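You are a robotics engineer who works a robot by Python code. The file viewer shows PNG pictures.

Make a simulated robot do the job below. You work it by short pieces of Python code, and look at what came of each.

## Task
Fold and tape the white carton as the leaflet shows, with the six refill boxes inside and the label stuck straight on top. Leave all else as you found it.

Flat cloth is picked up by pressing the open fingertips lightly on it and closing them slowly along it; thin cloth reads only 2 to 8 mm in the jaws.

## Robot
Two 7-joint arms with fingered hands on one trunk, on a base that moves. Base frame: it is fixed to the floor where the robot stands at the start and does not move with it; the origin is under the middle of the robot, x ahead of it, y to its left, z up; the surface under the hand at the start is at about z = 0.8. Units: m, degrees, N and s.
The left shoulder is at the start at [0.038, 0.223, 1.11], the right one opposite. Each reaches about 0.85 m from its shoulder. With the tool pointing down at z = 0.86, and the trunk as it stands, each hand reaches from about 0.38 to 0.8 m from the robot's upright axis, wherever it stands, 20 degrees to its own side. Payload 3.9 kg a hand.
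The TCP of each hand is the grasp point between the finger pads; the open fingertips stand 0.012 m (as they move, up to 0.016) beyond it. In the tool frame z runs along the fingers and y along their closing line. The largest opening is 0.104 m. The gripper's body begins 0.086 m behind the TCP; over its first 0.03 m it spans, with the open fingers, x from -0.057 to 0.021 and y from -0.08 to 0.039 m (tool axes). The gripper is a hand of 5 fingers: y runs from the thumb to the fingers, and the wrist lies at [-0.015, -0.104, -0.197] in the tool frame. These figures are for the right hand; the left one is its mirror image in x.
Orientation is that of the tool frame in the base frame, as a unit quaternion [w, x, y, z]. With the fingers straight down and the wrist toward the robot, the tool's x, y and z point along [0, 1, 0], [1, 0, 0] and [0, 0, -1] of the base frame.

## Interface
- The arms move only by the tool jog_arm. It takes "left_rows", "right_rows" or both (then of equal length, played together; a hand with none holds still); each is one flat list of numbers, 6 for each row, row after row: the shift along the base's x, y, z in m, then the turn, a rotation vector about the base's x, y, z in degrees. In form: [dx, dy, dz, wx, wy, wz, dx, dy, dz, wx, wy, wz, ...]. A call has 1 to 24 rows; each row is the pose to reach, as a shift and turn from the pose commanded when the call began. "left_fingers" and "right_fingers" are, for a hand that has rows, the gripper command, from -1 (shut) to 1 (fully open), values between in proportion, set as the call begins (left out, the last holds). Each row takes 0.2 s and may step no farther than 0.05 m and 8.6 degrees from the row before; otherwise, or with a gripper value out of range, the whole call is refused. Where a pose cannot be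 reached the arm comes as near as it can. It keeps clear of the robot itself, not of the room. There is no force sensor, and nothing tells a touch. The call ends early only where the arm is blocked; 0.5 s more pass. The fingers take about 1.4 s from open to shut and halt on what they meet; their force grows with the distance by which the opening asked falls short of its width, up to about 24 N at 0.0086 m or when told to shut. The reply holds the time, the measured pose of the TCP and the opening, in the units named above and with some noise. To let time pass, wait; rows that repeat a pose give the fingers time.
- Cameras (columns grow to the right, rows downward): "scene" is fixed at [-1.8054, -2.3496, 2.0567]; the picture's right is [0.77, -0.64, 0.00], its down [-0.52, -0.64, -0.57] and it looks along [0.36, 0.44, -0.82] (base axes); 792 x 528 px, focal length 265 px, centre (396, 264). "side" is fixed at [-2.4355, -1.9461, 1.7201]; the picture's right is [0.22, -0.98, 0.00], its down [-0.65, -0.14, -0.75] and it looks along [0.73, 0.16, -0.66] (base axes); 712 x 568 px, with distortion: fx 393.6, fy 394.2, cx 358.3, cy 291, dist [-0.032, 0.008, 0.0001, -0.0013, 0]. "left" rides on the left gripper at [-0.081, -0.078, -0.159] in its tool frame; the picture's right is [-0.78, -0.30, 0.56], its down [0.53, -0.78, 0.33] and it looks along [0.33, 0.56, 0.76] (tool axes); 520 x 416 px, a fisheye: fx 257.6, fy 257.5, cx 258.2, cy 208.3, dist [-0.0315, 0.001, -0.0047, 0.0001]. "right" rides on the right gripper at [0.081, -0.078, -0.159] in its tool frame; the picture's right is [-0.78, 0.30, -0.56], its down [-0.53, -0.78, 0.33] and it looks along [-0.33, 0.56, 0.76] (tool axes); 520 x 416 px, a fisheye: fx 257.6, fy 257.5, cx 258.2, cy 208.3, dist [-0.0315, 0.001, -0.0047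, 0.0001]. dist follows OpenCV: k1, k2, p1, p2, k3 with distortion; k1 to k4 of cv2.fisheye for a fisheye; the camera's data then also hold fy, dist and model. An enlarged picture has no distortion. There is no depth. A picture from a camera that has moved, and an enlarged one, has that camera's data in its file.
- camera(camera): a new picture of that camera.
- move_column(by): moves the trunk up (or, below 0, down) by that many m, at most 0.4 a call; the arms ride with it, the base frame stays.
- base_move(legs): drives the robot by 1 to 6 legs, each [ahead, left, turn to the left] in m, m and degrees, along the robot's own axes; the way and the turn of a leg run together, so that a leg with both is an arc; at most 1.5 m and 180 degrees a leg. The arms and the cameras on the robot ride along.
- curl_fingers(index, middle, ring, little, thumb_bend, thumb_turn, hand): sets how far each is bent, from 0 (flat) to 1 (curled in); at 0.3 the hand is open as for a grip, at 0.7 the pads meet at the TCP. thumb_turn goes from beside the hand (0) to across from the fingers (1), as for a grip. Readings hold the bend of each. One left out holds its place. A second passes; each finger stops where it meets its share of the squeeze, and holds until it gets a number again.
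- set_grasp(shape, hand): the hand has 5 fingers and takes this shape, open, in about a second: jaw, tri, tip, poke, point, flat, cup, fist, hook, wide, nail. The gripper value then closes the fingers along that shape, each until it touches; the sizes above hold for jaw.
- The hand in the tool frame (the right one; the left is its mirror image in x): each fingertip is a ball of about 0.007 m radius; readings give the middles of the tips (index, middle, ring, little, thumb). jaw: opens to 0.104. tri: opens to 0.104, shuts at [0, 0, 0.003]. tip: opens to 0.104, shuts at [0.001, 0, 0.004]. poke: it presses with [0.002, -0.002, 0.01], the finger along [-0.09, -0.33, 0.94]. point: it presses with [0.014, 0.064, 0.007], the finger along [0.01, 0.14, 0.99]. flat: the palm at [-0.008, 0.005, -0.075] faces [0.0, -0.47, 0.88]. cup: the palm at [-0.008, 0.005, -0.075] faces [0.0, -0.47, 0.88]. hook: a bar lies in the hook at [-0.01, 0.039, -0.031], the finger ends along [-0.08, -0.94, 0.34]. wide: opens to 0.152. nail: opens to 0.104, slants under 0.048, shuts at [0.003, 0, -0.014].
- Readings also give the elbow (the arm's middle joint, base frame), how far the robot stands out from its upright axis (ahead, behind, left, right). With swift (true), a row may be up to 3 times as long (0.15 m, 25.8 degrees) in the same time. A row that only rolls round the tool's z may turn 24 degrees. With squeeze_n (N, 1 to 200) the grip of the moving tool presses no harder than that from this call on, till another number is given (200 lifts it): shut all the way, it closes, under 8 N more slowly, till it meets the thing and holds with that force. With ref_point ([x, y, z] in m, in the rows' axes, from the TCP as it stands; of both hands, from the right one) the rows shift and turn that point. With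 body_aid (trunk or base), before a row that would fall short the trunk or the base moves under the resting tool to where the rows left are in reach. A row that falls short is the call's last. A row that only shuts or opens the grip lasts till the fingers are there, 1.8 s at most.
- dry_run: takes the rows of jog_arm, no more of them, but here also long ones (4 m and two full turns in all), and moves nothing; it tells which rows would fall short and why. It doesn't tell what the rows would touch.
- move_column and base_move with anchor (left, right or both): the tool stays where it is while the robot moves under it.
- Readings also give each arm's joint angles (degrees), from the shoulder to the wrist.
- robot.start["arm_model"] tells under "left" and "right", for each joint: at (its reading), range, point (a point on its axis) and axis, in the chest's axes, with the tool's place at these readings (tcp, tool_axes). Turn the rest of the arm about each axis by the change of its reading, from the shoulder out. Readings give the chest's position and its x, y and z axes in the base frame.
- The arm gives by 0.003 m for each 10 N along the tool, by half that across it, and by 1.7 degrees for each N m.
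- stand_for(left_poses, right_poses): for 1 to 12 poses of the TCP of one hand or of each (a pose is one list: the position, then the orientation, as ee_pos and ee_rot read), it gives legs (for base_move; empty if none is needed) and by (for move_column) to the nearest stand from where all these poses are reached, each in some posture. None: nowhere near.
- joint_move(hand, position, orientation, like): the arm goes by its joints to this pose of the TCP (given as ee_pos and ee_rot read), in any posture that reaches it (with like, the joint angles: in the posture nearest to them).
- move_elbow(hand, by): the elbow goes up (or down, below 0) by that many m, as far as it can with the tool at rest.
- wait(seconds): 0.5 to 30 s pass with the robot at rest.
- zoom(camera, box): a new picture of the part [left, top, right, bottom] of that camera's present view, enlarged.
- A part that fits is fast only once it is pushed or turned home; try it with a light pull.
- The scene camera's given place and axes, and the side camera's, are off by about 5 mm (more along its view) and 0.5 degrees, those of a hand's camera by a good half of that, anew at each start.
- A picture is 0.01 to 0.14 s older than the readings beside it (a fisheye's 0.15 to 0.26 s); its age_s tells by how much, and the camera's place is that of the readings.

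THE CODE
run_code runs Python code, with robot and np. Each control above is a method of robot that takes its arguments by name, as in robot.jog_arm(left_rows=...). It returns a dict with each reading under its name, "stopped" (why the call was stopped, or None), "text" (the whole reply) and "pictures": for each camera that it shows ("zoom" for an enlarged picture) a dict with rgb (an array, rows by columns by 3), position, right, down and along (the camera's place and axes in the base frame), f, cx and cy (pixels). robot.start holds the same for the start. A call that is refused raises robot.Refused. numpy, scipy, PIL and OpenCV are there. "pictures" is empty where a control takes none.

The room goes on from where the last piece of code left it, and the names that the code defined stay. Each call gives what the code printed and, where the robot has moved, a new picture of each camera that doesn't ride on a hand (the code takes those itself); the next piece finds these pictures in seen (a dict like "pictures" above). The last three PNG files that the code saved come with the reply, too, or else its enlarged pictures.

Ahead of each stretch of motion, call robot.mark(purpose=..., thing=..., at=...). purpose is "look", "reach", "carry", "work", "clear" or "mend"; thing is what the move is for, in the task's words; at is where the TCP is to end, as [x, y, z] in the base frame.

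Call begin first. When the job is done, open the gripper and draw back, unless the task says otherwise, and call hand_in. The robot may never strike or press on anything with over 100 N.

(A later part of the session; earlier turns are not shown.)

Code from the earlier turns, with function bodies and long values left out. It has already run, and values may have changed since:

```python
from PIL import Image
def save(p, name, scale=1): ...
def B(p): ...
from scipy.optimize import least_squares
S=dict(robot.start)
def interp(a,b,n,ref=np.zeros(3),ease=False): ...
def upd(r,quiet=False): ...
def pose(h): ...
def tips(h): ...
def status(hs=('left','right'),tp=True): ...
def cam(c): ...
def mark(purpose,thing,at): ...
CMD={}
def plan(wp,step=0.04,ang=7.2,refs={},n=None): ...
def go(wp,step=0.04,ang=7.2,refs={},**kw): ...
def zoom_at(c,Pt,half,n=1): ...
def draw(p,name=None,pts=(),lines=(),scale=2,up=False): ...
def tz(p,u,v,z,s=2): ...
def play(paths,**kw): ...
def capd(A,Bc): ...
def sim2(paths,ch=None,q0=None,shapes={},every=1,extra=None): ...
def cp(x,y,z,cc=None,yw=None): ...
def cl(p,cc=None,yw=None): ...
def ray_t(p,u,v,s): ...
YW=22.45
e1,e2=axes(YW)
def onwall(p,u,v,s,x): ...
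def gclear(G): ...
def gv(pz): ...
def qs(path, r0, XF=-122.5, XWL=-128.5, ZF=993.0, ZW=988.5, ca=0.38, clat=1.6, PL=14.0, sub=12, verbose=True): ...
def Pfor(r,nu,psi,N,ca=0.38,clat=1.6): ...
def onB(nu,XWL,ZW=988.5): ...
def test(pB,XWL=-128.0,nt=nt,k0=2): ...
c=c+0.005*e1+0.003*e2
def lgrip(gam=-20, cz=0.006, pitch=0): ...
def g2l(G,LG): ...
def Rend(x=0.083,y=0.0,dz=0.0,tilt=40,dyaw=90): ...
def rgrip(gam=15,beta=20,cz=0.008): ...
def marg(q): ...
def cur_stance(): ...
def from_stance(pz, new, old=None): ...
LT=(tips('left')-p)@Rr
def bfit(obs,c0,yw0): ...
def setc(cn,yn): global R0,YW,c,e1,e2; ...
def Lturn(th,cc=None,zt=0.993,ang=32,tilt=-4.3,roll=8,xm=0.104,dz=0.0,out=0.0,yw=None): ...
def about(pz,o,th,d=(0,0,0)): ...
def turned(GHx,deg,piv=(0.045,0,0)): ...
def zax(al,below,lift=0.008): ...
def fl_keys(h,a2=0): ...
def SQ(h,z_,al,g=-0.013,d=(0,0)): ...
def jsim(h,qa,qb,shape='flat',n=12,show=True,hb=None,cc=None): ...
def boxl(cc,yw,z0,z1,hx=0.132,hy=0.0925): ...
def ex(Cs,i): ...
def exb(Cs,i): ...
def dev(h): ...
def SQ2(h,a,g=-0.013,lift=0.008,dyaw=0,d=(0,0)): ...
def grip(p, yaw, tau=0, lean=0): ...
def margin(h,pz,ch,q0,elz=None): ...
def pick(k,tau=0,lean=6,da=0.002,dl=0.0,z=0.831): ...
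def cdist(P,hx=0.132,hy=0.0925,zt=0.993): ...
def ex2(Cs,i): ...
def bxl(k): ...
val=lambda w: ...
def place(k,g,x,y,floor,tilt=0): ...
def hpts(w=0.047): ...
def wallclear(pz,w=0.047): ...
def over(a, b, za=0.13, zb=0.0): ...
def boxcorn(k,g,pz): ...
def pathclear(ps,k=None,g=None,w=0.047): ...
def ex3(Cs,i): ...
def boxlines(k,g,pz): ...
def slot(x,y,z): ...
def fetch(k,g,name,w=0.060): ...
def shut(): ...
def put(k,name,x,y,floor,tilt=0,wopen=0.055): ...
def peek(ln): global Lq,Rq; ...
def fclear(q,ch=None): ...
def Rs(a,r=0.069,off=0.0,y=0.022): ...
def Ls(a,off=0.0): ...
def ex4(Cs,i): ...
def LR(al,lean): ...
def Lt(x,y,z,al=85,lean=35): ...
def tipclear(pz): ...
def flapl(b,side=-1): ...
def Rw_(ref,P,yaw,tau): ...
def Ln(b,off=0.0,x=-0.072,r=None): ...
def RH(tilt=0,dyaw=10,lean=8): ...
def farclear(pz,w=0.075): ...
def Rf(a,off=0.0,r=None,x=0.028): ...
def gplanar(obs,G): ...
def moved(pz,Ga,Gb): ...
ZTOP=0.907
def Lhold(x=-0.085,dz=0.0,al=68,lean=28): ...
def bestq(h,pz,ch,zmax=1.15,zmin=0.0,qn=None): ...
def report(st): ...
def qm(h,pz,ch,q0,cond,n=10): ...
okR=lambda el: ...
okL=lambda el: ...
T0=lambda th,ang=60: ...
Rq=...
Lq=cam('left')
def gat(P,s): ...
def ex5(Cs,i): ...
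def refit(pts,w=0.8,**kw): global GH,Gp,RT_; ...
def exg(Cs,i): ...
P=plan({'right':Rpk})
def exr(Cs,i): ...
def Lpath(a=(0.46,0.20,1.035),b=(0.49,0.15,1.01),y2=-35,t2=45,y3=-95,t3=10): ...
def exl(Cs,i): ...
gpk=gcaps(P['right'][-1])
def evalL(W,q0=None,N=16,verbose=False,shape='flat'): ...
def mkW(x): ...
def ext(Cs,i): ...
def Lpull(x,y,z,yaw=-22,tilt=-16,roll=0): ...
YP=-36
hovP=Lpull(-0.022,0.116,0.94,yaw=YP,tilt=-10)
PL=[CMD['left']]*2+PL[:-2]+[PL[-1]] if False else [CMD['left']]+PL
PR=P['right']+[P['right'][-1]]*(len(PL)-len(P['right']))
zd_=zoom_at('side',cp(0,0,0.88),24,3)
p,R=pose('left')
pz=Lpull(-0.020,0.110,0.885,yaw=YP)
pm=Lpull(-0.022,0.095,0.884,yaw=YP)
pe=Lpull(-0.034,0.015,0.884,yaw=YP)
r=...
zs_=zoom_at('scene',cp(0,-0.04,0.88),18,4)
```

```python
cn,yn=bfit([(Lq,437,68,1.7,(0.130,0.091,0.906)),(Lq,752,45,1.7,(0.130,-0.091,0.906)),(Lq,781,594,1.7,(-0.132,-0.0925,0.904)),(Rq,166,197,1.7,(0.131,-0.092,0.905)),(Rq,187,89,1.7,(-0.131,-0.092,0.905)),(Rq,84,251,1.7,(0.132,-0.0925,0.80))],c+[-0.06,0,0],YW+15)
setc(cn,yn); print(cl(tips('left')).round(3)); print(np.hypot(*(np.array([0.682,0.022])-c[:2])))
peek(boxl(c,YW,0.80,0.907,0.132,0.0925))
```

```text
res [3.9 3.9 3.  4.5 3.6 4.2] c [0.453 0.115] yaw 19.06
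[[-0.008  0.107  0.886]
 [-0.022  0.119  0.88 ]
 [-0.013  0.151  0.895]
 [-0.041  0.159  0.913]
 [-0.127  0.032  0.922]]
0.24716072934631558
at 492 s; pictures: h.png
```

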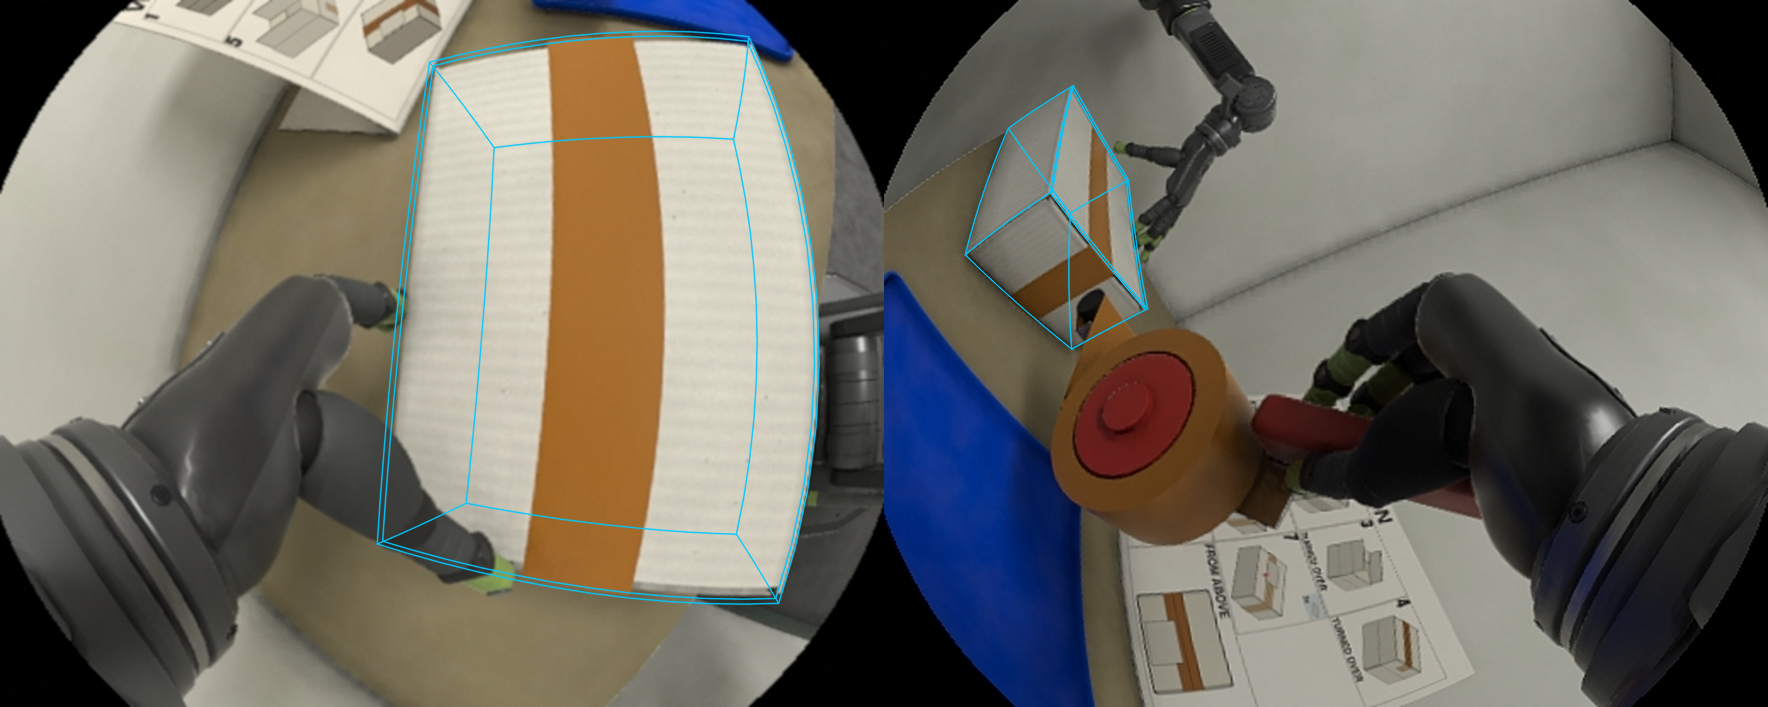

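```python
L0=CMD['left']
hov=Lturn(0,c,ZTOP,ang=60,tilt=-8,roll=5,xm=0.092,dz=0.036,out=0.012,yw=YW)
up=(L0[0]+0.006*e2+np.array([0,0,0.04]),L0[1])
mid=interp(up,hov,2)[0]; mid=(mid[0]+np.array([0.02,-0.015,0.012]),mid[1])
PL=plan({'left':[up,mid,hov]})['left']; print(len(PL))
def exl2(Cs,i,PL_=None):
    p,R=PL[i]; tp_=np.array([p+R@t for t in LT])
    return 'gun %.3f %s-%s '%capd(Cs['left'],gpk)+ex4(Cs,i)+' tips %.3f'%cdist(tp_,zt=ZTOP)
qq=sim2({'left':PL},extra=exl2)
c0_,y0_=c.copy(),YW; cF=np.array([0.483,0.120,0.854])
TT=lambda th:Lturn(th,c0_+(cF-c0_)*min(th/170,1),ZTOP,ang=60,tilt=-8,roll=5,xm=0.092,dz=-0.0035,yw=y0_)
q2=sim2({'left':[TT(th) for th in range(0,191,10)]},q0=qq,extra=ext,every=2)
```

```text
16
0 l [ 66  14 -68  81  64 -79  -1] e0.000 el[0.21 0.4  1.09]  | 0.326 upper-upper gun 0.263 palm-roller Lmaxv 0.472 tips 0.008
1 l [ 68  14 -66  81  66 -82  -2] e0.000 el[0.22 0.4  1.1 ]  | 0.326 upper-upper gun 0.265 palm-roller Lmaxv 0.471 tips 0.022
2 l [ 69  12 -66  80  69 -82  -9] e0.000 el[0.22 0.4  1.1 ]  | 0.326 upper-upper gun 0.248 palm-roller Lmaxv 0.466 tips 0.024
3 l [ 69  11 -66  80  71 -81 -15] e0.000 el[0.22 0.39 1.1 ]  | 0.326 upper-upper gun 0.232 fing-roller Lmaxv 0.460 tips 0.023
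4 l [ 69  10 -67  79  73 -82 -21] e0.000 el[0.23 0.38 1.1 ]  | 0.326 upper-upper gun 0.215 fing-roller Lmaxv 0.454 tips 0.025
5 l [ 69   8 -67  79  76 -82 -27] e0.000 el[0.23 0.38 1.1 ]  | 0.318 palm-fing gun 0.198 fing-roller Lmaxv 0.447 tips 0.027
6 l [ 69   7 -67  78  78 -83 -34] e0.000 el[0.24 0.37 1.1 ]  | 0.303 palm-fing gun 0.183 fing-roller Lmaxv 0.439 tips 0.028
7 l [ 69   5 -67  77  80 -83 -40] e0.000 el[0.24 0.36 1.1 ]  | 0.288 palm-fing gun 0.168 fing-roller Lmaxv 0.431 tips 0.029
8 l [ 69   4 -67  76  82 -84 -46] e0.000 el[0.25 0.35 1.1 ]  | 0.276 palm-fing gun 0.156 fing-roller Lmaxv 0.424 tips 0.030
9 l [ 69   3 -68  75  84 -86 -52] e0.000 el[0.25 0.35 1.1 ]  | 0.266 palm-fing gun 0.145 fing-roller Lmaxv 0.418 tips 0.030
10 l [ 69   2 -68  75  85 -87 -58] e0.000 el[0.25 0.34 1.1 ]  | 0.258 palm-fing gun 0.135 fing-roller Lmaxv 0.412 tips 0.030
11 l [ 68   1 -69  75  87 -89 -64] e0.000 el[0.25 0.34 1.1 ]  | 0.251 palm-fing gun 0.129 fing-roller Lmaxv 0.407 tips 0.029
12 l [ 68   0 -69  76  88 -90 -69] e0.000 el[0.25 0.33 1.1 ]  | 0.248 palm-fing gun 0.125 fing-roller Lmaxv 0.402 tips 0.027
13 l [ 68  -1 -70  77  89 -92 -74] e0.000 el[0.25 0.33 1.1 ]  | 0.246 palm-fing gun 0.124 fing-roller Lmaxv 0.398 tips 0.025
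14 l [ 67  -1 -71  77  90 -93 -79] e0.000 el[0.25 0.32 1.09]  | 0.247 palm-fing gun 0.126 fing-roller Lmaxv 0.394 tips 0.025
15 l [ 67  -1 -71  78  90 -94 -81] e0.000 el[0.25 0.32 1.09]  | 0.248 palm-fing gun 0.127 fing-roller Lmaxv 0.393 tips 0.029
0 l [ 65  -2 -73  72  88 -91 -87] e0.000 el[0.25 0.32 1.08]  | 0.258 palm-fing gun 0.121 fing-roller leaf 0.251 Lmaxv 0.386
2 l [ 64  -2 -71  72  84 -83 -70] e0.000 el[0.25 0.32 1.08]  | 0.243 palm-fing gun 0.098 fing-roller leaf 0.232 Lmaxv 0.389
4 l [ 63  -1 -71  73  77 -76 -51] e0.000 el[0.24 0.32 1.07]  | 0.241 palm-fing gun 0.096 fing-roller leaf 0.199 Lmaxv 0.394
6 l [ 63   1 -71  75  68 -72 -31] e0.000 el[0.24 0.33 1.07]  | 0.253 palm-fing gun 0.110 fing-roller leaf 0.169 Lmaxv 0.400
8 l [ 63   2 -71  77  58 -70 -10] e0.000 el[0.24 0.33 1.07]  | 0.277 palm-fing gun 0.135 palm-roller leaf 0.150 Lmaxv 0.405
10 l [ 62   2 -71  78  47 -72  12] e0.000 el[0.24 0.34 1.07]  | 0.274 cam-fing gun 0.166 palm-roller leaf 0.148 Lmaxv 0.407
12 l [ 62   2 -70  79  38 -78  32] e0.000 el[0.23 0.34 1.06]  | 0.259 cam-fing gun 0.179 cam-roller leaf 0.162 Lmaxv 0.406
14 l [ 61   1 -69  79  30 -87  50] e0.000 el[0.23 0.33 1.06]  | 0.256 cam-fing gun 0.177 cam-roller leaf 0.188 Lmaxv 0.401
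16 l [ 59   0 -68  79  25 -97  66] e0.000 el[0.23 0.32 1.05]  | 0.265 cam-fing gun 0.183 cam-roller leaf 0.219 Lmaxv 0.392
18 l [  58   -2  -65   78   21 -108   82] e0.000 el[0.23 0.31 1.05]  | 0.283 cam-fing gun 0.198 cam-roller leaf 0.234 Lmaxv 0.379
19 l [  57   -4  -64   77   19 -113   90] e0.000 el[0.23 0.3  1.04]  | 0.294 cam-fing gun 0.207 cam-roller leaf 0.229 Lmaxv 0.372
at 492 s; pictures: none, as the robot has not moved
```

```python
mark('reach','white carton, to turn it half round',TT(0)[0])
r=play({'left':PL}); status(('left',)); print(dev('left'), cl(tips('left')).round(4))
p,R=pose('left'); print('tool tips',((tips('left')-p)@R).round(4))
peek(boxl(c,YW,0.80,0.907,0.132,0.0925))
```

```text
left tcp [0.4166 0.0559 0.9388] q [ 67  -1 -70  79  90 -94 -81] elbow [0.254 0.327 1.091] bend [0.22, 0.2, 0.0, 0.06, 0.22, 0.98] w 0.1219
   tips [[0.3669, 0.0086, 0.9319], [0.3758, -0.0074, 0.929], [0.3752, -0.038, 0.9498], [0.4042, -0.0358, 0.9661], [0.4598, 0.107, 0.9507]]
t 496.0 robot [0.046 0.018] 24.5 chest [0.023 0.003 1.217] pitch 0.8 [-0.332, 0.06]
(array([-0.0014,  0.0005, -0.0001]), array([-0.1, -0.2,  0. ])) [[ 0.0724 -0.1161  0.9319]
 [ 0.0905 -0.1129  0.929 ]
 [ 0.1192 -0.1235  0.9498]
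 [ 0.1266 -0.0954  0.9661]
 [ 0.0097  0.0038  0.9507]]
tool tips [[-0.0063  0.0686 -0.0033]
 [ 0.0107  0.0752  0.0002]
 [ 0.0323  0.0956 -0.0218]
 [ 0.0539  0.0729 -0.0331]
 [-0.0005 -0.0679 -0.0025]]
at 496 s; pictures: scene, side, h.png
```

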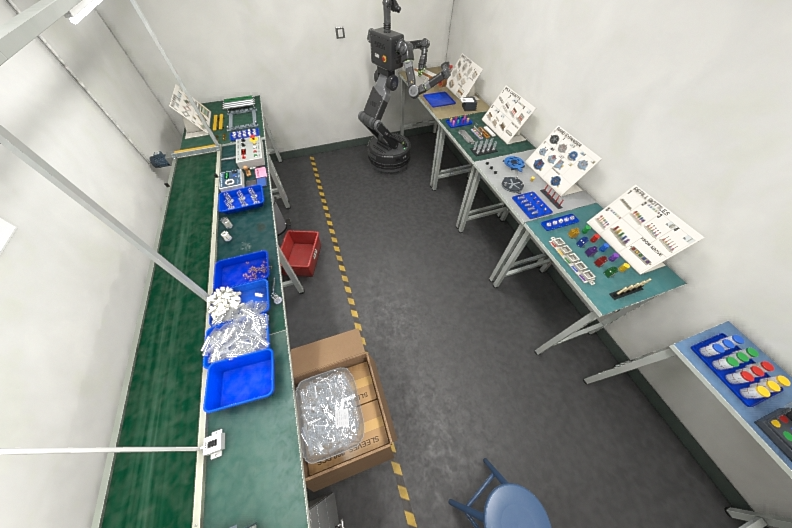

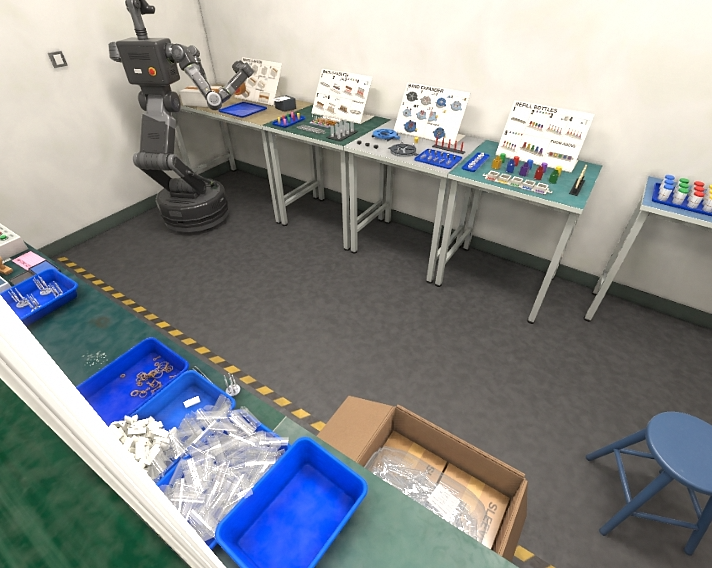

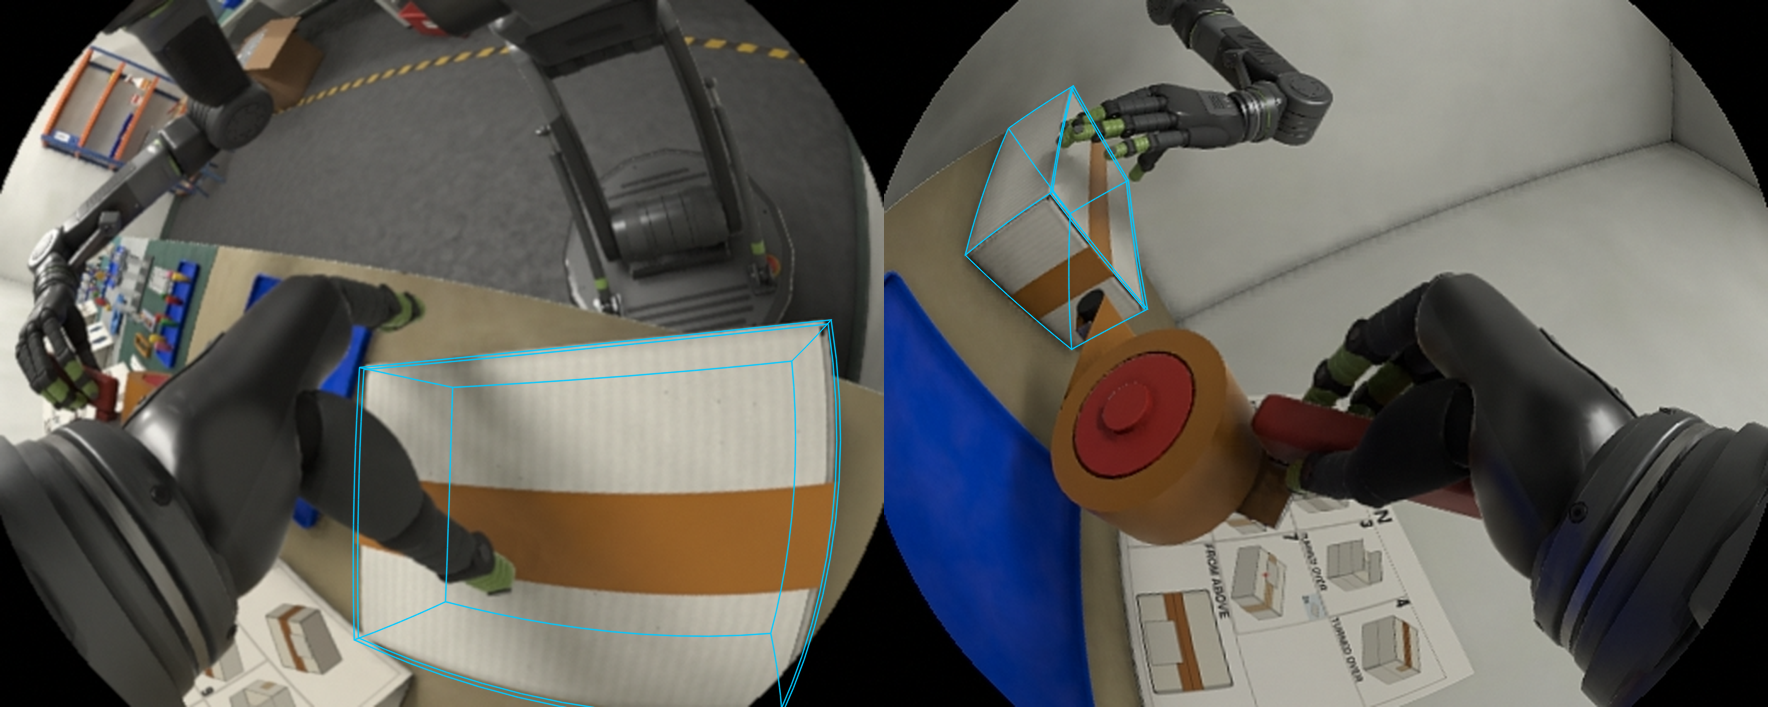

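```python
w1=Lturn(0,c,ZTOP,ang=60,tilt=-8,roll=5,xm=0.092,dz=0.006,out=0.006,yw=YW)
r=go({'left':[w1,TT(0)]},step=0.02)
print(dev('left'), cl(tips('left')).round(4), S['left_bend'])
mark('work','turn the white carton half round',TT(180)[0])
r=go({'left':[TT(th) for th in range(10,71,10)]},step=0.03,ang=6)
status(('left',)); print(dev('left'))
cg=c0_+(cF-c0_)*70/170
Rq=cam('right'); Lq=cam('left'); ln=boxl(cg,y0_+65,0.80,0.907,0.132,0.0925)
Image.fromarray(np.hstack([draw(Lq,lines=ln,scale=1.7),draw(Rq,lines=ln,scale=1.7)])).save('h.png')
```

```text
(array([0.0002, 0.0021, 0.0004]), array([ 0. , -0.1, -0. ])) [[ 0.0716 -0.1058  0.8923]
 [ 0.0894 -0.0989  0.89  ]
 [ 0.1181 -0.1095  0.9107]
 [ 0.1256 -0.0814  0.9269]
 [ 0.0089  0.018   0.9118]] [0.2, 0.2, 0.0, 0.06, 0.18, 0.99]
left tcp [0.5103 0.0769 0.9007] q [ 65   2 -72  76  65 -70 -20] elbow [0.243 0.34  1.078] bend [0.2, 0.22, 0.0, 0.06, 0.15, 0.96] w 0.1252
   tips [[0.5366, 0.0104, 0.8937], [0.5578, 0.0199, 0.8906], [0.5842, 0.004, 0.9114], [0.5921, 0.0331, 0.9273], [0.4714, 0.1319, 0.9118]]
t 500.7 robot [0.046 0.018] 24.5 chest [0.024 0.004 1.216] pitch 0.8 [-0.332, 0.06]
(array([0.0008, 0.0011, 0.0013]), array([ 0.2,  0.3, -0.5]))
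at 501 s; pictures: scene, side, h.png
```

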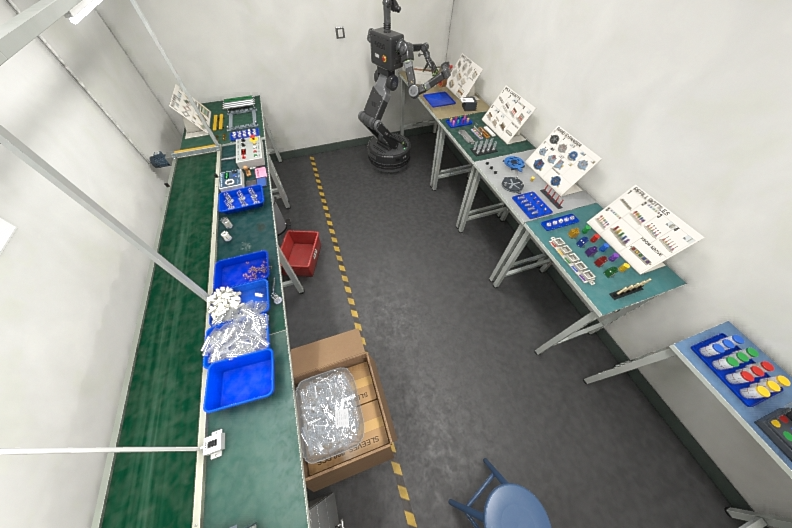

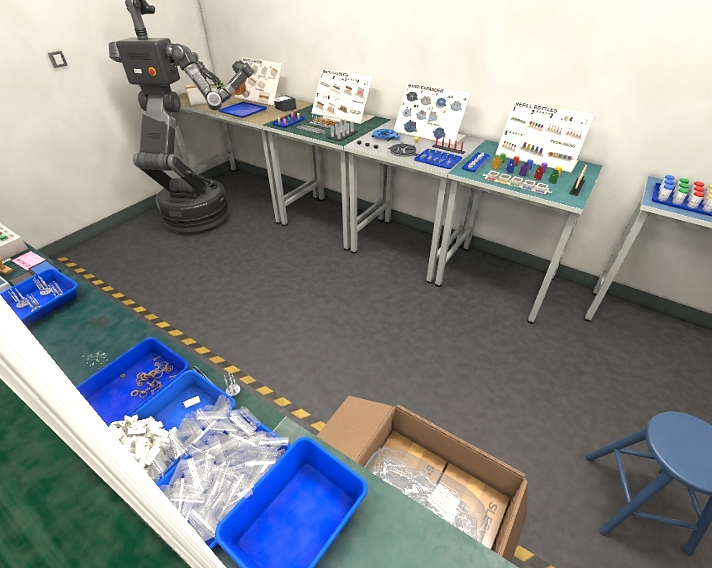

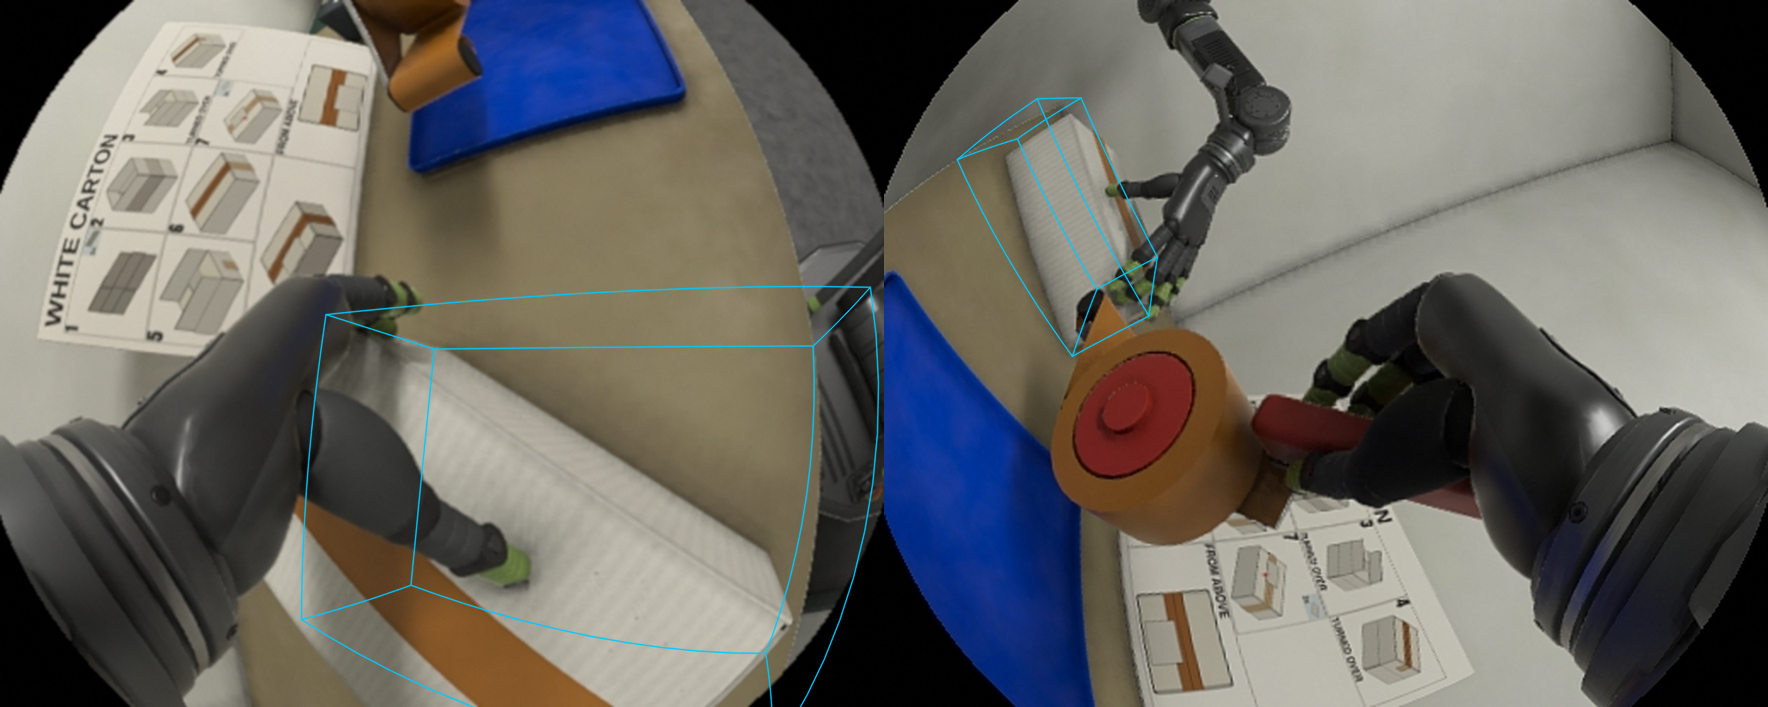

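```python
def efit(pts,lines,c0,yw0):
    # pts: (pic,u,v,s,(x,y,z)); lines: (pic,u,v,s,axis,value,z)
    rs=[ray_t(p,u,v,s) for p,u,v,s,_ in pts]; ls=[(tz(p,u,v,z,s),ax,val_) for p,u,v,s,ax,val_,z in lines]
    def res(x):
        cc=np.array([x[0],x[1],0])
        a=[np.cross(d,cp(*o_[4],cc,x[2])-o)*1000 for (o,d),o_ in zip(rs,pts)]
        b=[[(cl(q,cc,x[2])[ax]-val_)*1000] for q,ax,val_ in ls]
        return np.concatenate(a+b)
    r=least_squares(res,[c0[0],c0[1],yw0],x_scale=[0.01,0.01,2]); n=len(pts)*3
    print('res',np.linalg.norm(r.fun[:n].reshape(-1,3),axis=1).round(1),r.fun[n:].round(1),'c',r.x[:2].round(4),'yaw',r.x[2].round(2))
    return np.array([r.x[0],r.x[1],c0[2]]),r.x[2]
cn,yn=efit([(Lq,787,622,1.7,(-0.131,-0.091,0.905)),(Lq,768,552,1.7,(-0.131,-0.092,0.80)),(Rq,188,114,1.7,(-0.131,-0.091,0.905)),(Rq,123,155,1.7,(-0.131,-0.092,0.80))],
  [(Lq,612,706,1.7,1,-0.024,0.907),(Lq,470,585,1.7,1,-0.024,0.907),(Lq,472,706,1.7,1,0.024,0.907),(Lq,300,515,1.7,1,0.024,0.907)],cg,60)
print(cl(tips('left'),cn,yn).round(3), 'leaflet',np.hypot(*(np.array([0.682,0.022])-cn[:2])))
ln=boxl(cn,yn,0.80,0.906,0.131,0.0915)
Image.fromarray(np.hstack([draw(Lq,lines=ln,scale=1.7),draw(Rq,lines=ln,scale=1.7)])).save('h.png')
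zs_=zoom_at('scene',cn+[0,0,0.02],18,4); Image.fromarray(draw(zs_,lines=ln,scale=1.2)).save('z2.png')
```

```text
res [2.3 2.1 1.9 3.9] [ 0.2 -2.1  1.3  0.6] c [0.5177 0.1558] yaw 55.54
[[ 0.098 -0.109  0.894]
 [ 0.11  -0.089  0.891]
 [ 0.141 -0.088  0.911]
 [ 0.131 -0.059  0.927]
 [-0.025 -0.046  0.912]] leaflet 0.21192438013559176
at 501 s; pictures: h.png, z2.png
```

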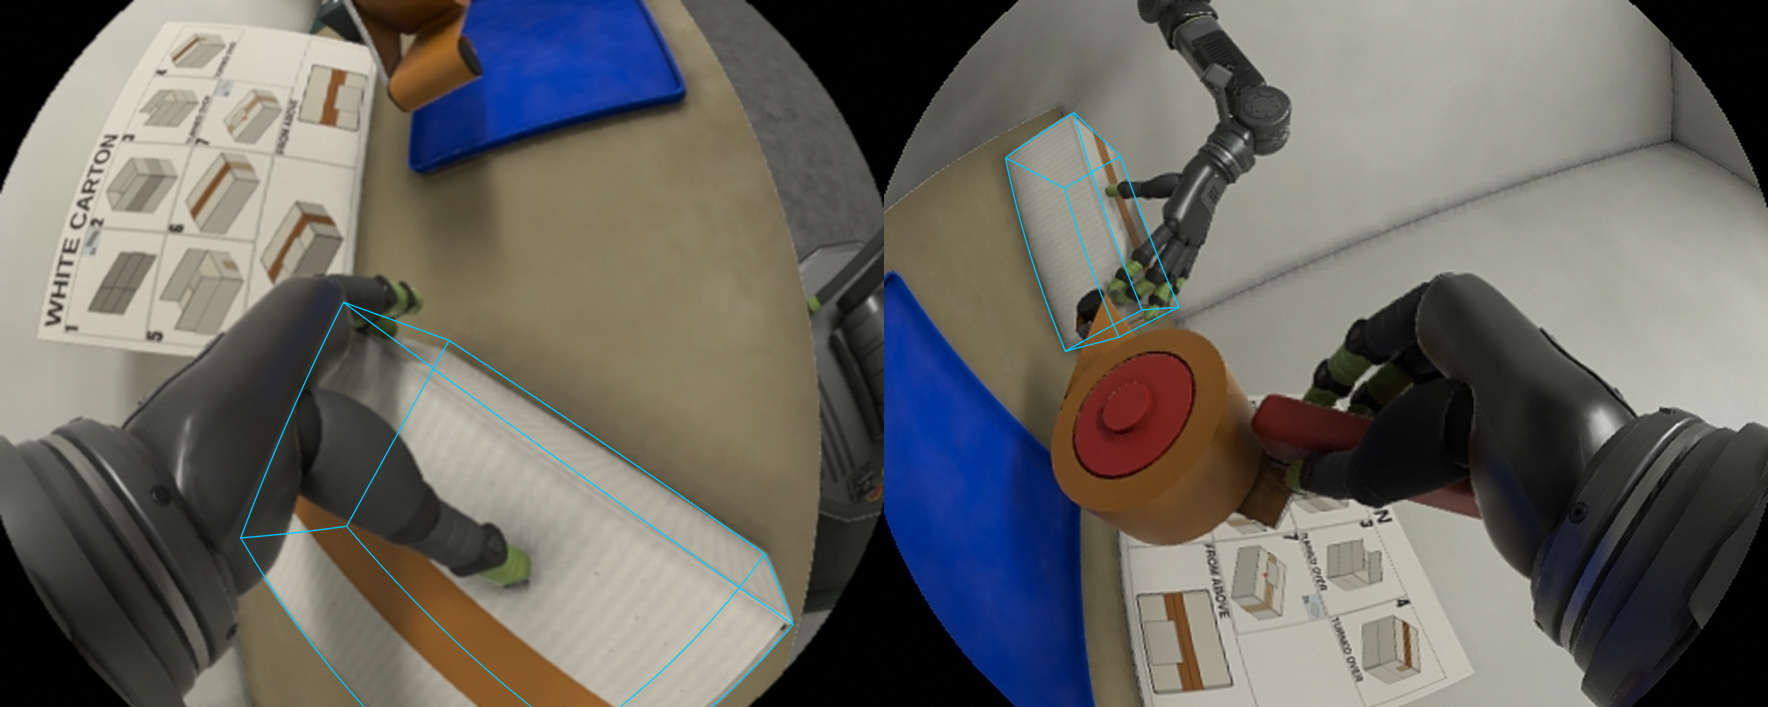

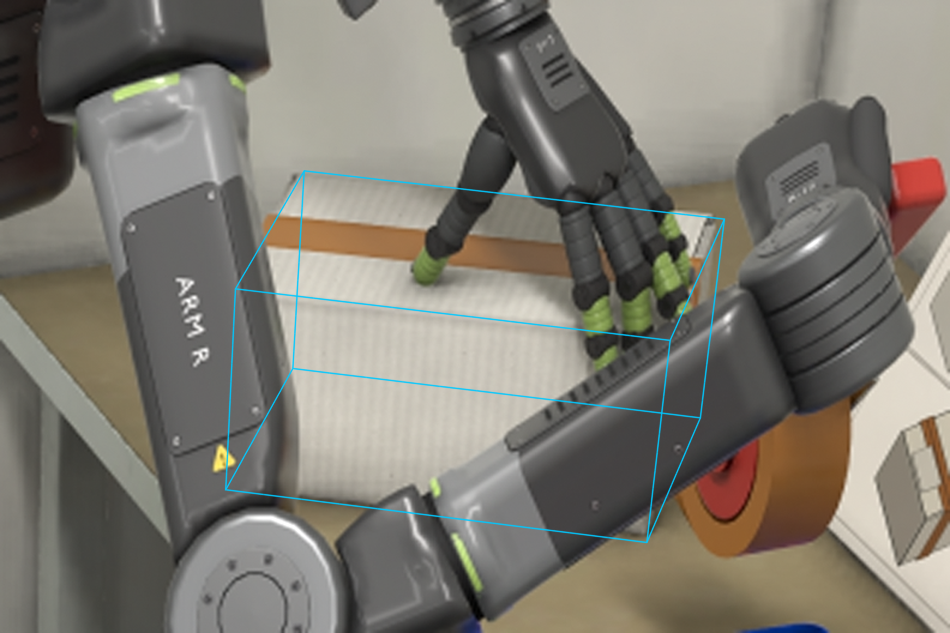

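```python
cn,yn=efit([(Lq,787,622,1.7,(-0.131,-0.091,0.905)),(Lq,768,552,1.7,(-0.131,-0.092,0.80)),(Rq,188,114,1.7,(-0.131,-0.091,0.905)),(Rq,123,155,1.7,(-0.131,-0.092,0.80))],
  [(Lq,612,706,1.7,1,-0.024,0.906),(Lq,470,585,1.7,1,-0.024,0.906),(Lq,472,706,1.7,1,0.024,0.906),(Lq,300,515,1.7,1,0.024,0.906),(Lq,420,368,1.7,1,-0.0915,0.905),(Lq,420,368,1.7,1,-0.0915,0.905),(Lq,480,410,1.7,1,-0.0915,0.905),(Lq,450,352,1.7,1,-0.092,0.80)],cn,yn)
print(cl(tips('left'),cn,yn).round(3))
L1=(CMD['left'][0]+np.array([0,0,-0.0055]),CMD['left'][1])
r=play({'left':[L1]}); print(dev('left'),S['left_bend'],tips('left')[4])
c1_,y1_=cn.copy(),yn; cF=np.array([0.492,0.135,0.854])
TU=lambda th:about(L1,c1_,th,(cF-c1_)*min(th/120,1))
r=go({'left':[TU(th) for th in (10,20,35)]},step=0.03,ang=6)
status(('left',)); print(dev('left'))
cg=c1_+(cF-c1_)*35/120
Rq=cam('right'); Lq=cam('left'); ln=boxl(cg,y1_+35,0.80,0.906,0.131,0.0915)
Image.fromarray(np.hstack([draw(Lq,lines=ln,scale=1.7),draw(Rq,lines=ln,scale=1.7)])).save('h.png')
zs_=zoom_at('scene',cg+[0,0,0.02],18,4); Image.fromarray(draw(zs_,lines=ln,scale=1.2)).save('z2.png')
```

```text
res [2.3 1.9 1.9 4. ] [ 0.6 -3.4  1.2 -2.4  0.3  0.3  0.   2.7] c [0.5175 0.1586] yaw 56.66
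[[ 0.097 -0.113  0.894]
 [ 0.11  -0.094  0.891]
 [ 0.141 -0.092  0.911]
 [ 0.131 -0.064  0.927]
 [-0.024 -0.048  0.912]]
(array([-0.0001, -0.0002,  0.0039]), array([ 0.5,  0.4, -0.2])) [0.2, 0.19, 0.0, 0.03, 0.14, 0.96] [0.4694 0.1312 0.9093]
left tcp [0.551  0.0799 0.896 ] q [ 72  -2 -83  70  55 -65  21] elbow [0.262 0.325 1.113] bend [0.2, 0.2, 0.05, 0.01, 0.11, 0.97] w 0.1292
   tips [[0.6103, 0.0401, 0.8886], [0.6242, 0.0603, 0.8863], [0.649, 0.0635, 0.9032], [0.6446, 0.0878, 0.924], [0.4849, 0.1069, 0.9108]]
t 503.4 robot [0.046 0.018] 24.5 chest [0.024 0.004 1.216] pitch 0.8 [-0.332, 0.06]
(array([0.    , 0.0006, 0.0021]), array([ 0.2,  0.5, -1. ]))
at 503 s; pictures: scene, side, h.png, z2.png
```

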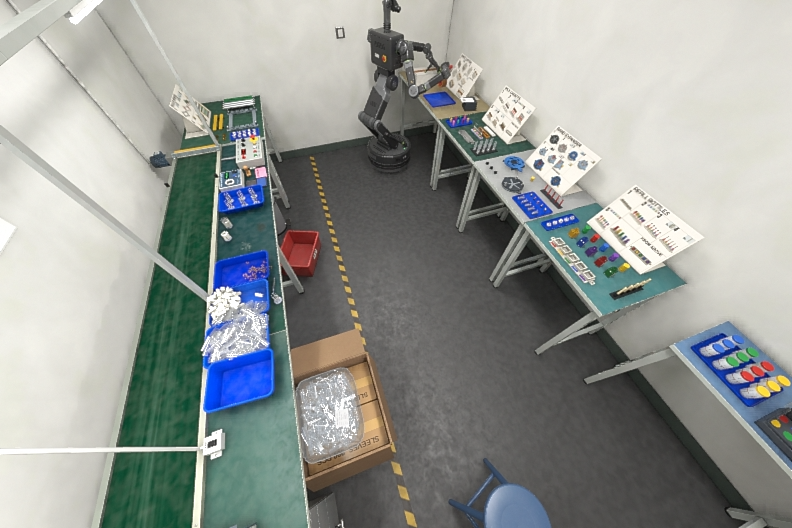

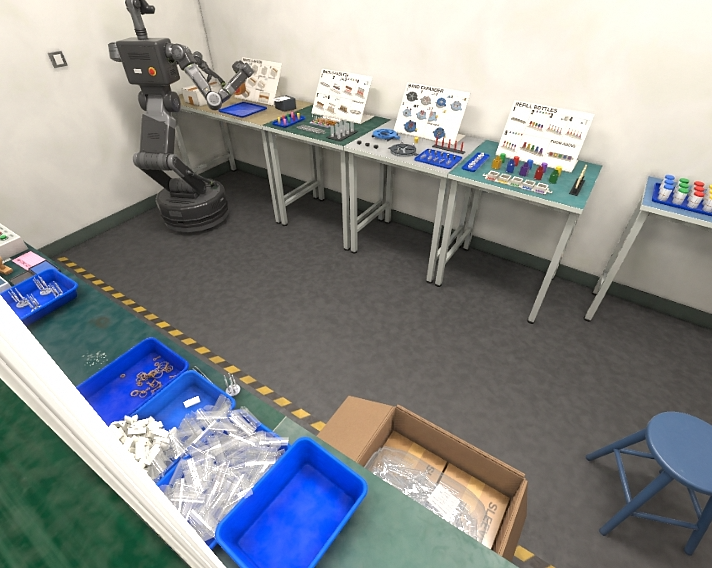

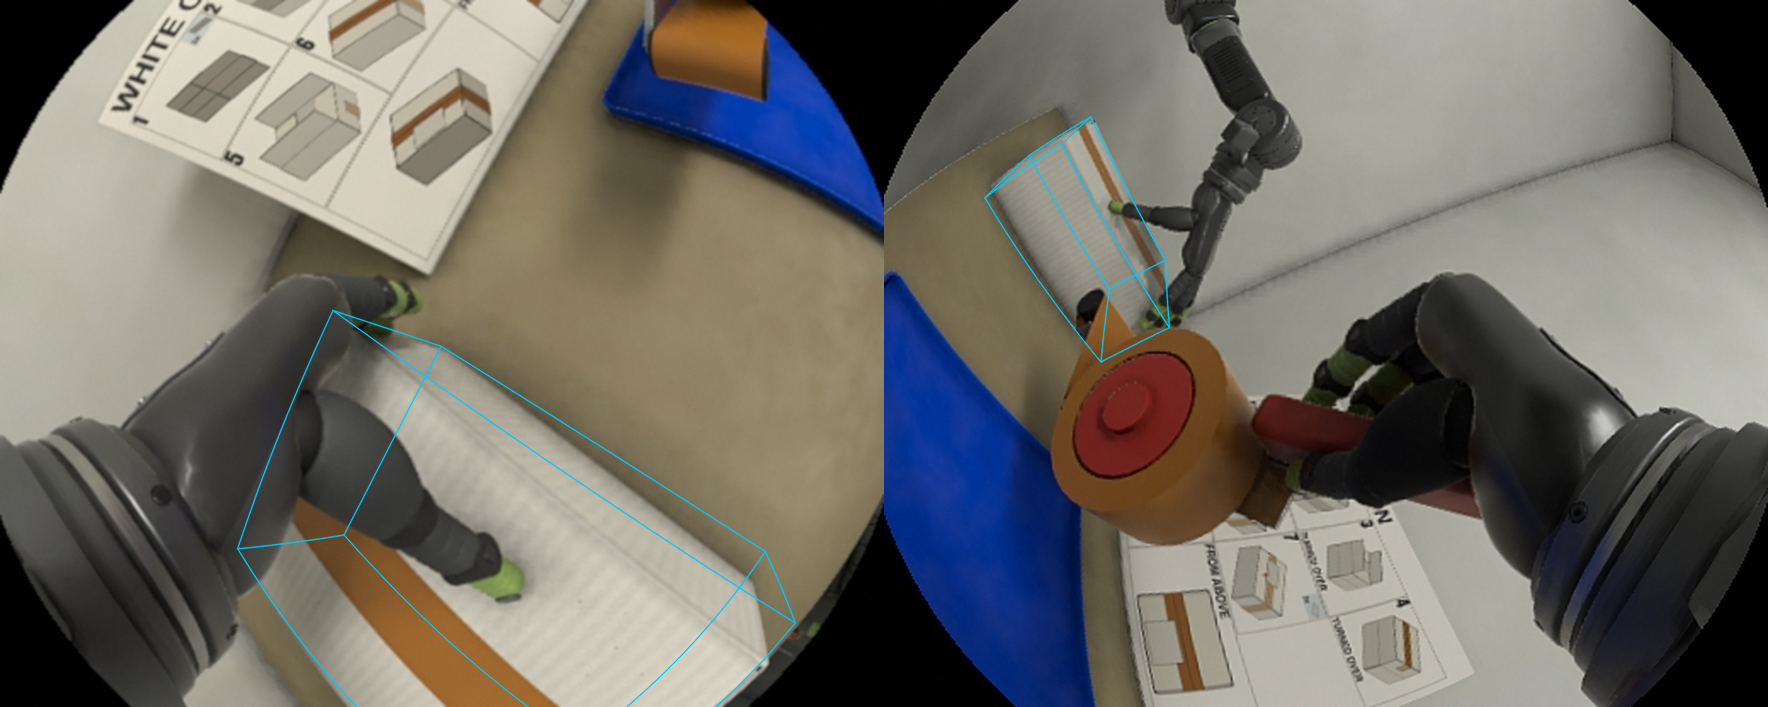

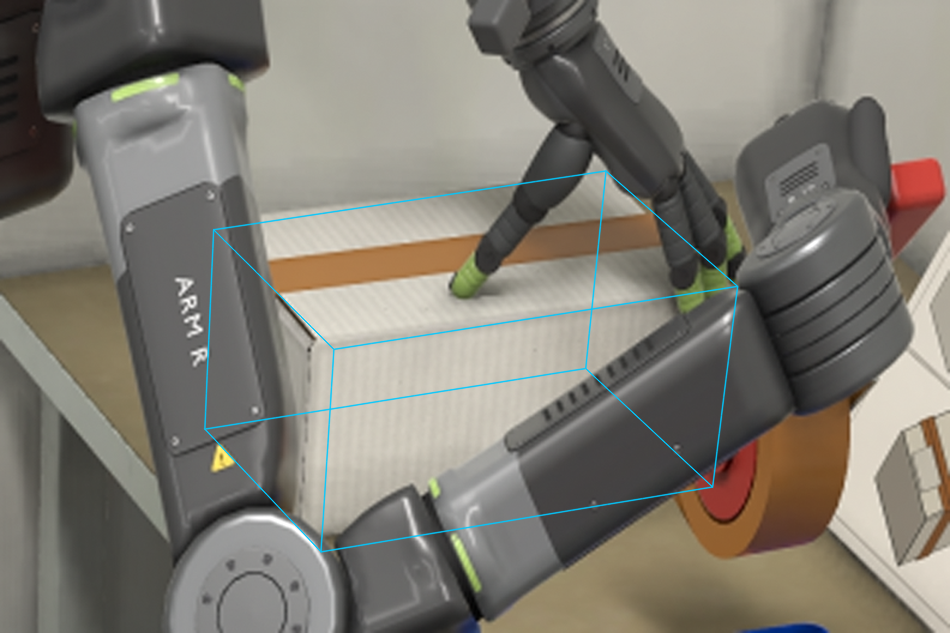

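```python
cn,yn=efit([(Lq,766,663,1.7,(-0.131,-0.091,0.905)),(Lq,752,582,1.7,(-0.131,-0.092,0.80)),(Rq,203,121,1.7,(-0.131,0.091,0.905)),(zs_,316,340,1.2,(-0.131,-0.091,0.905))],
  [(Lq,557,706,1.7,1,-0.024,0.906),(Lq,440,582,1.7,1,-0.024,0.906),(Lq,442,706,1.7,1,0.024,0.906),(Lq,293,525,1.7,1,0.024,0.906),(Lq,415,372,1.7,1,-0.0915,0.905),(Lq,480,420,1.7,1,-0.0915,0.905),(Lq,450,356,1.7,1,-0.092,0.80)],cg,88)
print(cl(tips('left'),cn,yn).round(3))
L2=CMD['left']; c2_,y2_=cn.copy(),yn; cF=np.array([0.492,0.128,0.854])
TV=lambda th:about(L2,c2_,th,(cF-c2_)*min(th/95,1))
PV=[TV(th) for th in range(10,111,10)]
q2=sim2({'left':PV},extra=ext)
```

```text
res [2.4 2.8 9.2 0.9] [ 2.6 -4.2  2.1  0.9 -2.5 -4.3  3. ] c [0.5105 0.1596] yaw 88.04
[[ 0.104 -0.116  0.889]
 [ 0.117 -0.095  0.886]
 [ 0.142 -0.091  0.903]
 [ 0.137 -0.067  0.924]
 [-0.024 -0.054  0.911]]
0 l [ 72  -4 -83  67  50 -67  32] e0.000 el[0.27 0.31 1.11]  | 0.222 cam-fing gun 0.148 cam-roller leaf 0.115 Lmaxv 0.378
1 l [ 72  -6 -83  64  47 -70  41] e0.000 el[0.27 0.3  1.11]  | 0.214 cam-fing gun 0.144 cam-roller leaf 0.115 Lmaxv 0.368
2 l [ 72  -8 -83  61  44 -73  50] e0.000 el[0.27 0.29 1.12]  | 0.213 cam-fing gun 0.143 cam-roller leaf 0.121 Lmaxv 0.358
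3 l [ 72 -10 -83  57  42 -76  58] e0.000 el[0.28 0.28 1.12]  | 0.219 cam-fing gun 0.147 cam-roller leaf 0.131 Lmaxv 0.348
4 l [ 72 -12 -82  54  41 -80  65] e0.000 el[0.28 0.27 1.12]  | 0.230 cam-fing gun 0.157 cam-roller leaf 0.144 Lmaxv 0.340
5 l [ 73 -13 -81  51  39 -84  72] e0.000 el[0.28 0.26 1.12]  | 0.246 cam-fing gun 0.171 cam-roller leaf 0.160 Lmaxv 0.333
6 l [ 73 -14 -81  48  39 -88  80] e0.000 el[0.28 0.26 1.12]  | 0.266 cam-fing gun 0.188 cam-roller leaf 0.166 Lmaxv 0.327
7 l [ 73 -14 -80  46  38 -92  87] e0.000 el[0.28 0.25 1.12]  | 0.285 fore-fing gun 0.206 cam-roller leaf 0.157 Lmaxv 0.323
8 l [ 72 -15 -78  44  38 -96  94] e0.000 el[0.28 0.25 1.12]  | 0.290 fore-fing gun 0.222 wrist-roller leaf 0.155 Lmaxv 0.322
9 l [  72  -15  -77   43   38 -100  102] e0.000 el[0.28 0.25 1.12]  | 0.297 fore-fing gun 0.229 wrist-roller leaf 0.159 Lmaxv 0.323
10 l [  72  -14  -75   43   38 -104  110] e0.000 el[0.28 0.26 1.12]  | 0.306 upper-upper gun 0.238 wrist-roller leaf 0.170 Lmaxv 0.326
at 503 s; pictures: none, as the robot has not moved
```

```python
r=go({'left':[TV(th) for th in list(range(10,91,10))+[98]]},step=0.03,ang=6)
status(('left',)); print(dev('left'))
cg=cF; yg=y2_+98-180
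Rq=cam('right'); Lq=cam('left'); ln=boxl(cg,yg,0.80,0.906,0.131,0.0915)
Image.fromarray(np.hstack([draw(Lq,lines=ln,scale=1.7),draw(Rq,lines=ln,scale=1.7)])).save('h.png')
zs_=zoom_at('scene',cg+[0,0,0.02],18,4); Image.fromarray(draw(zs_,lines=ln,scale=1.2)).save('z2.png')
```

```text
left tcp [0.5657 0.181  0.8976] q [ 75 -13 -84  46  46 -97 102] elbow [0.283 0.264 1.137] bend [0.2, 0.2, 0.05, 0.01, 0.12, 0.97] w 0.129
   tips [[0.5968, 0.2452, 0.89], [0.5749, 0.2561, 0.8877], [0.5677, 0.2793, 0.904], [0.5448, 0.2727, 0.9254], [0.5477, 0.1137, 0.9114]]
t 507.5 robot [0.046 0.018] 24.5 chest [0.024 0.004 1.216] pitch 0.8 [-0.332, 0.06]
(array([-0.0002,  0.0017,  0.0037]), array([-0.7,  0.2, -1. ]))
at 507 s; pictures: scene, side, h.png, z2.png
```

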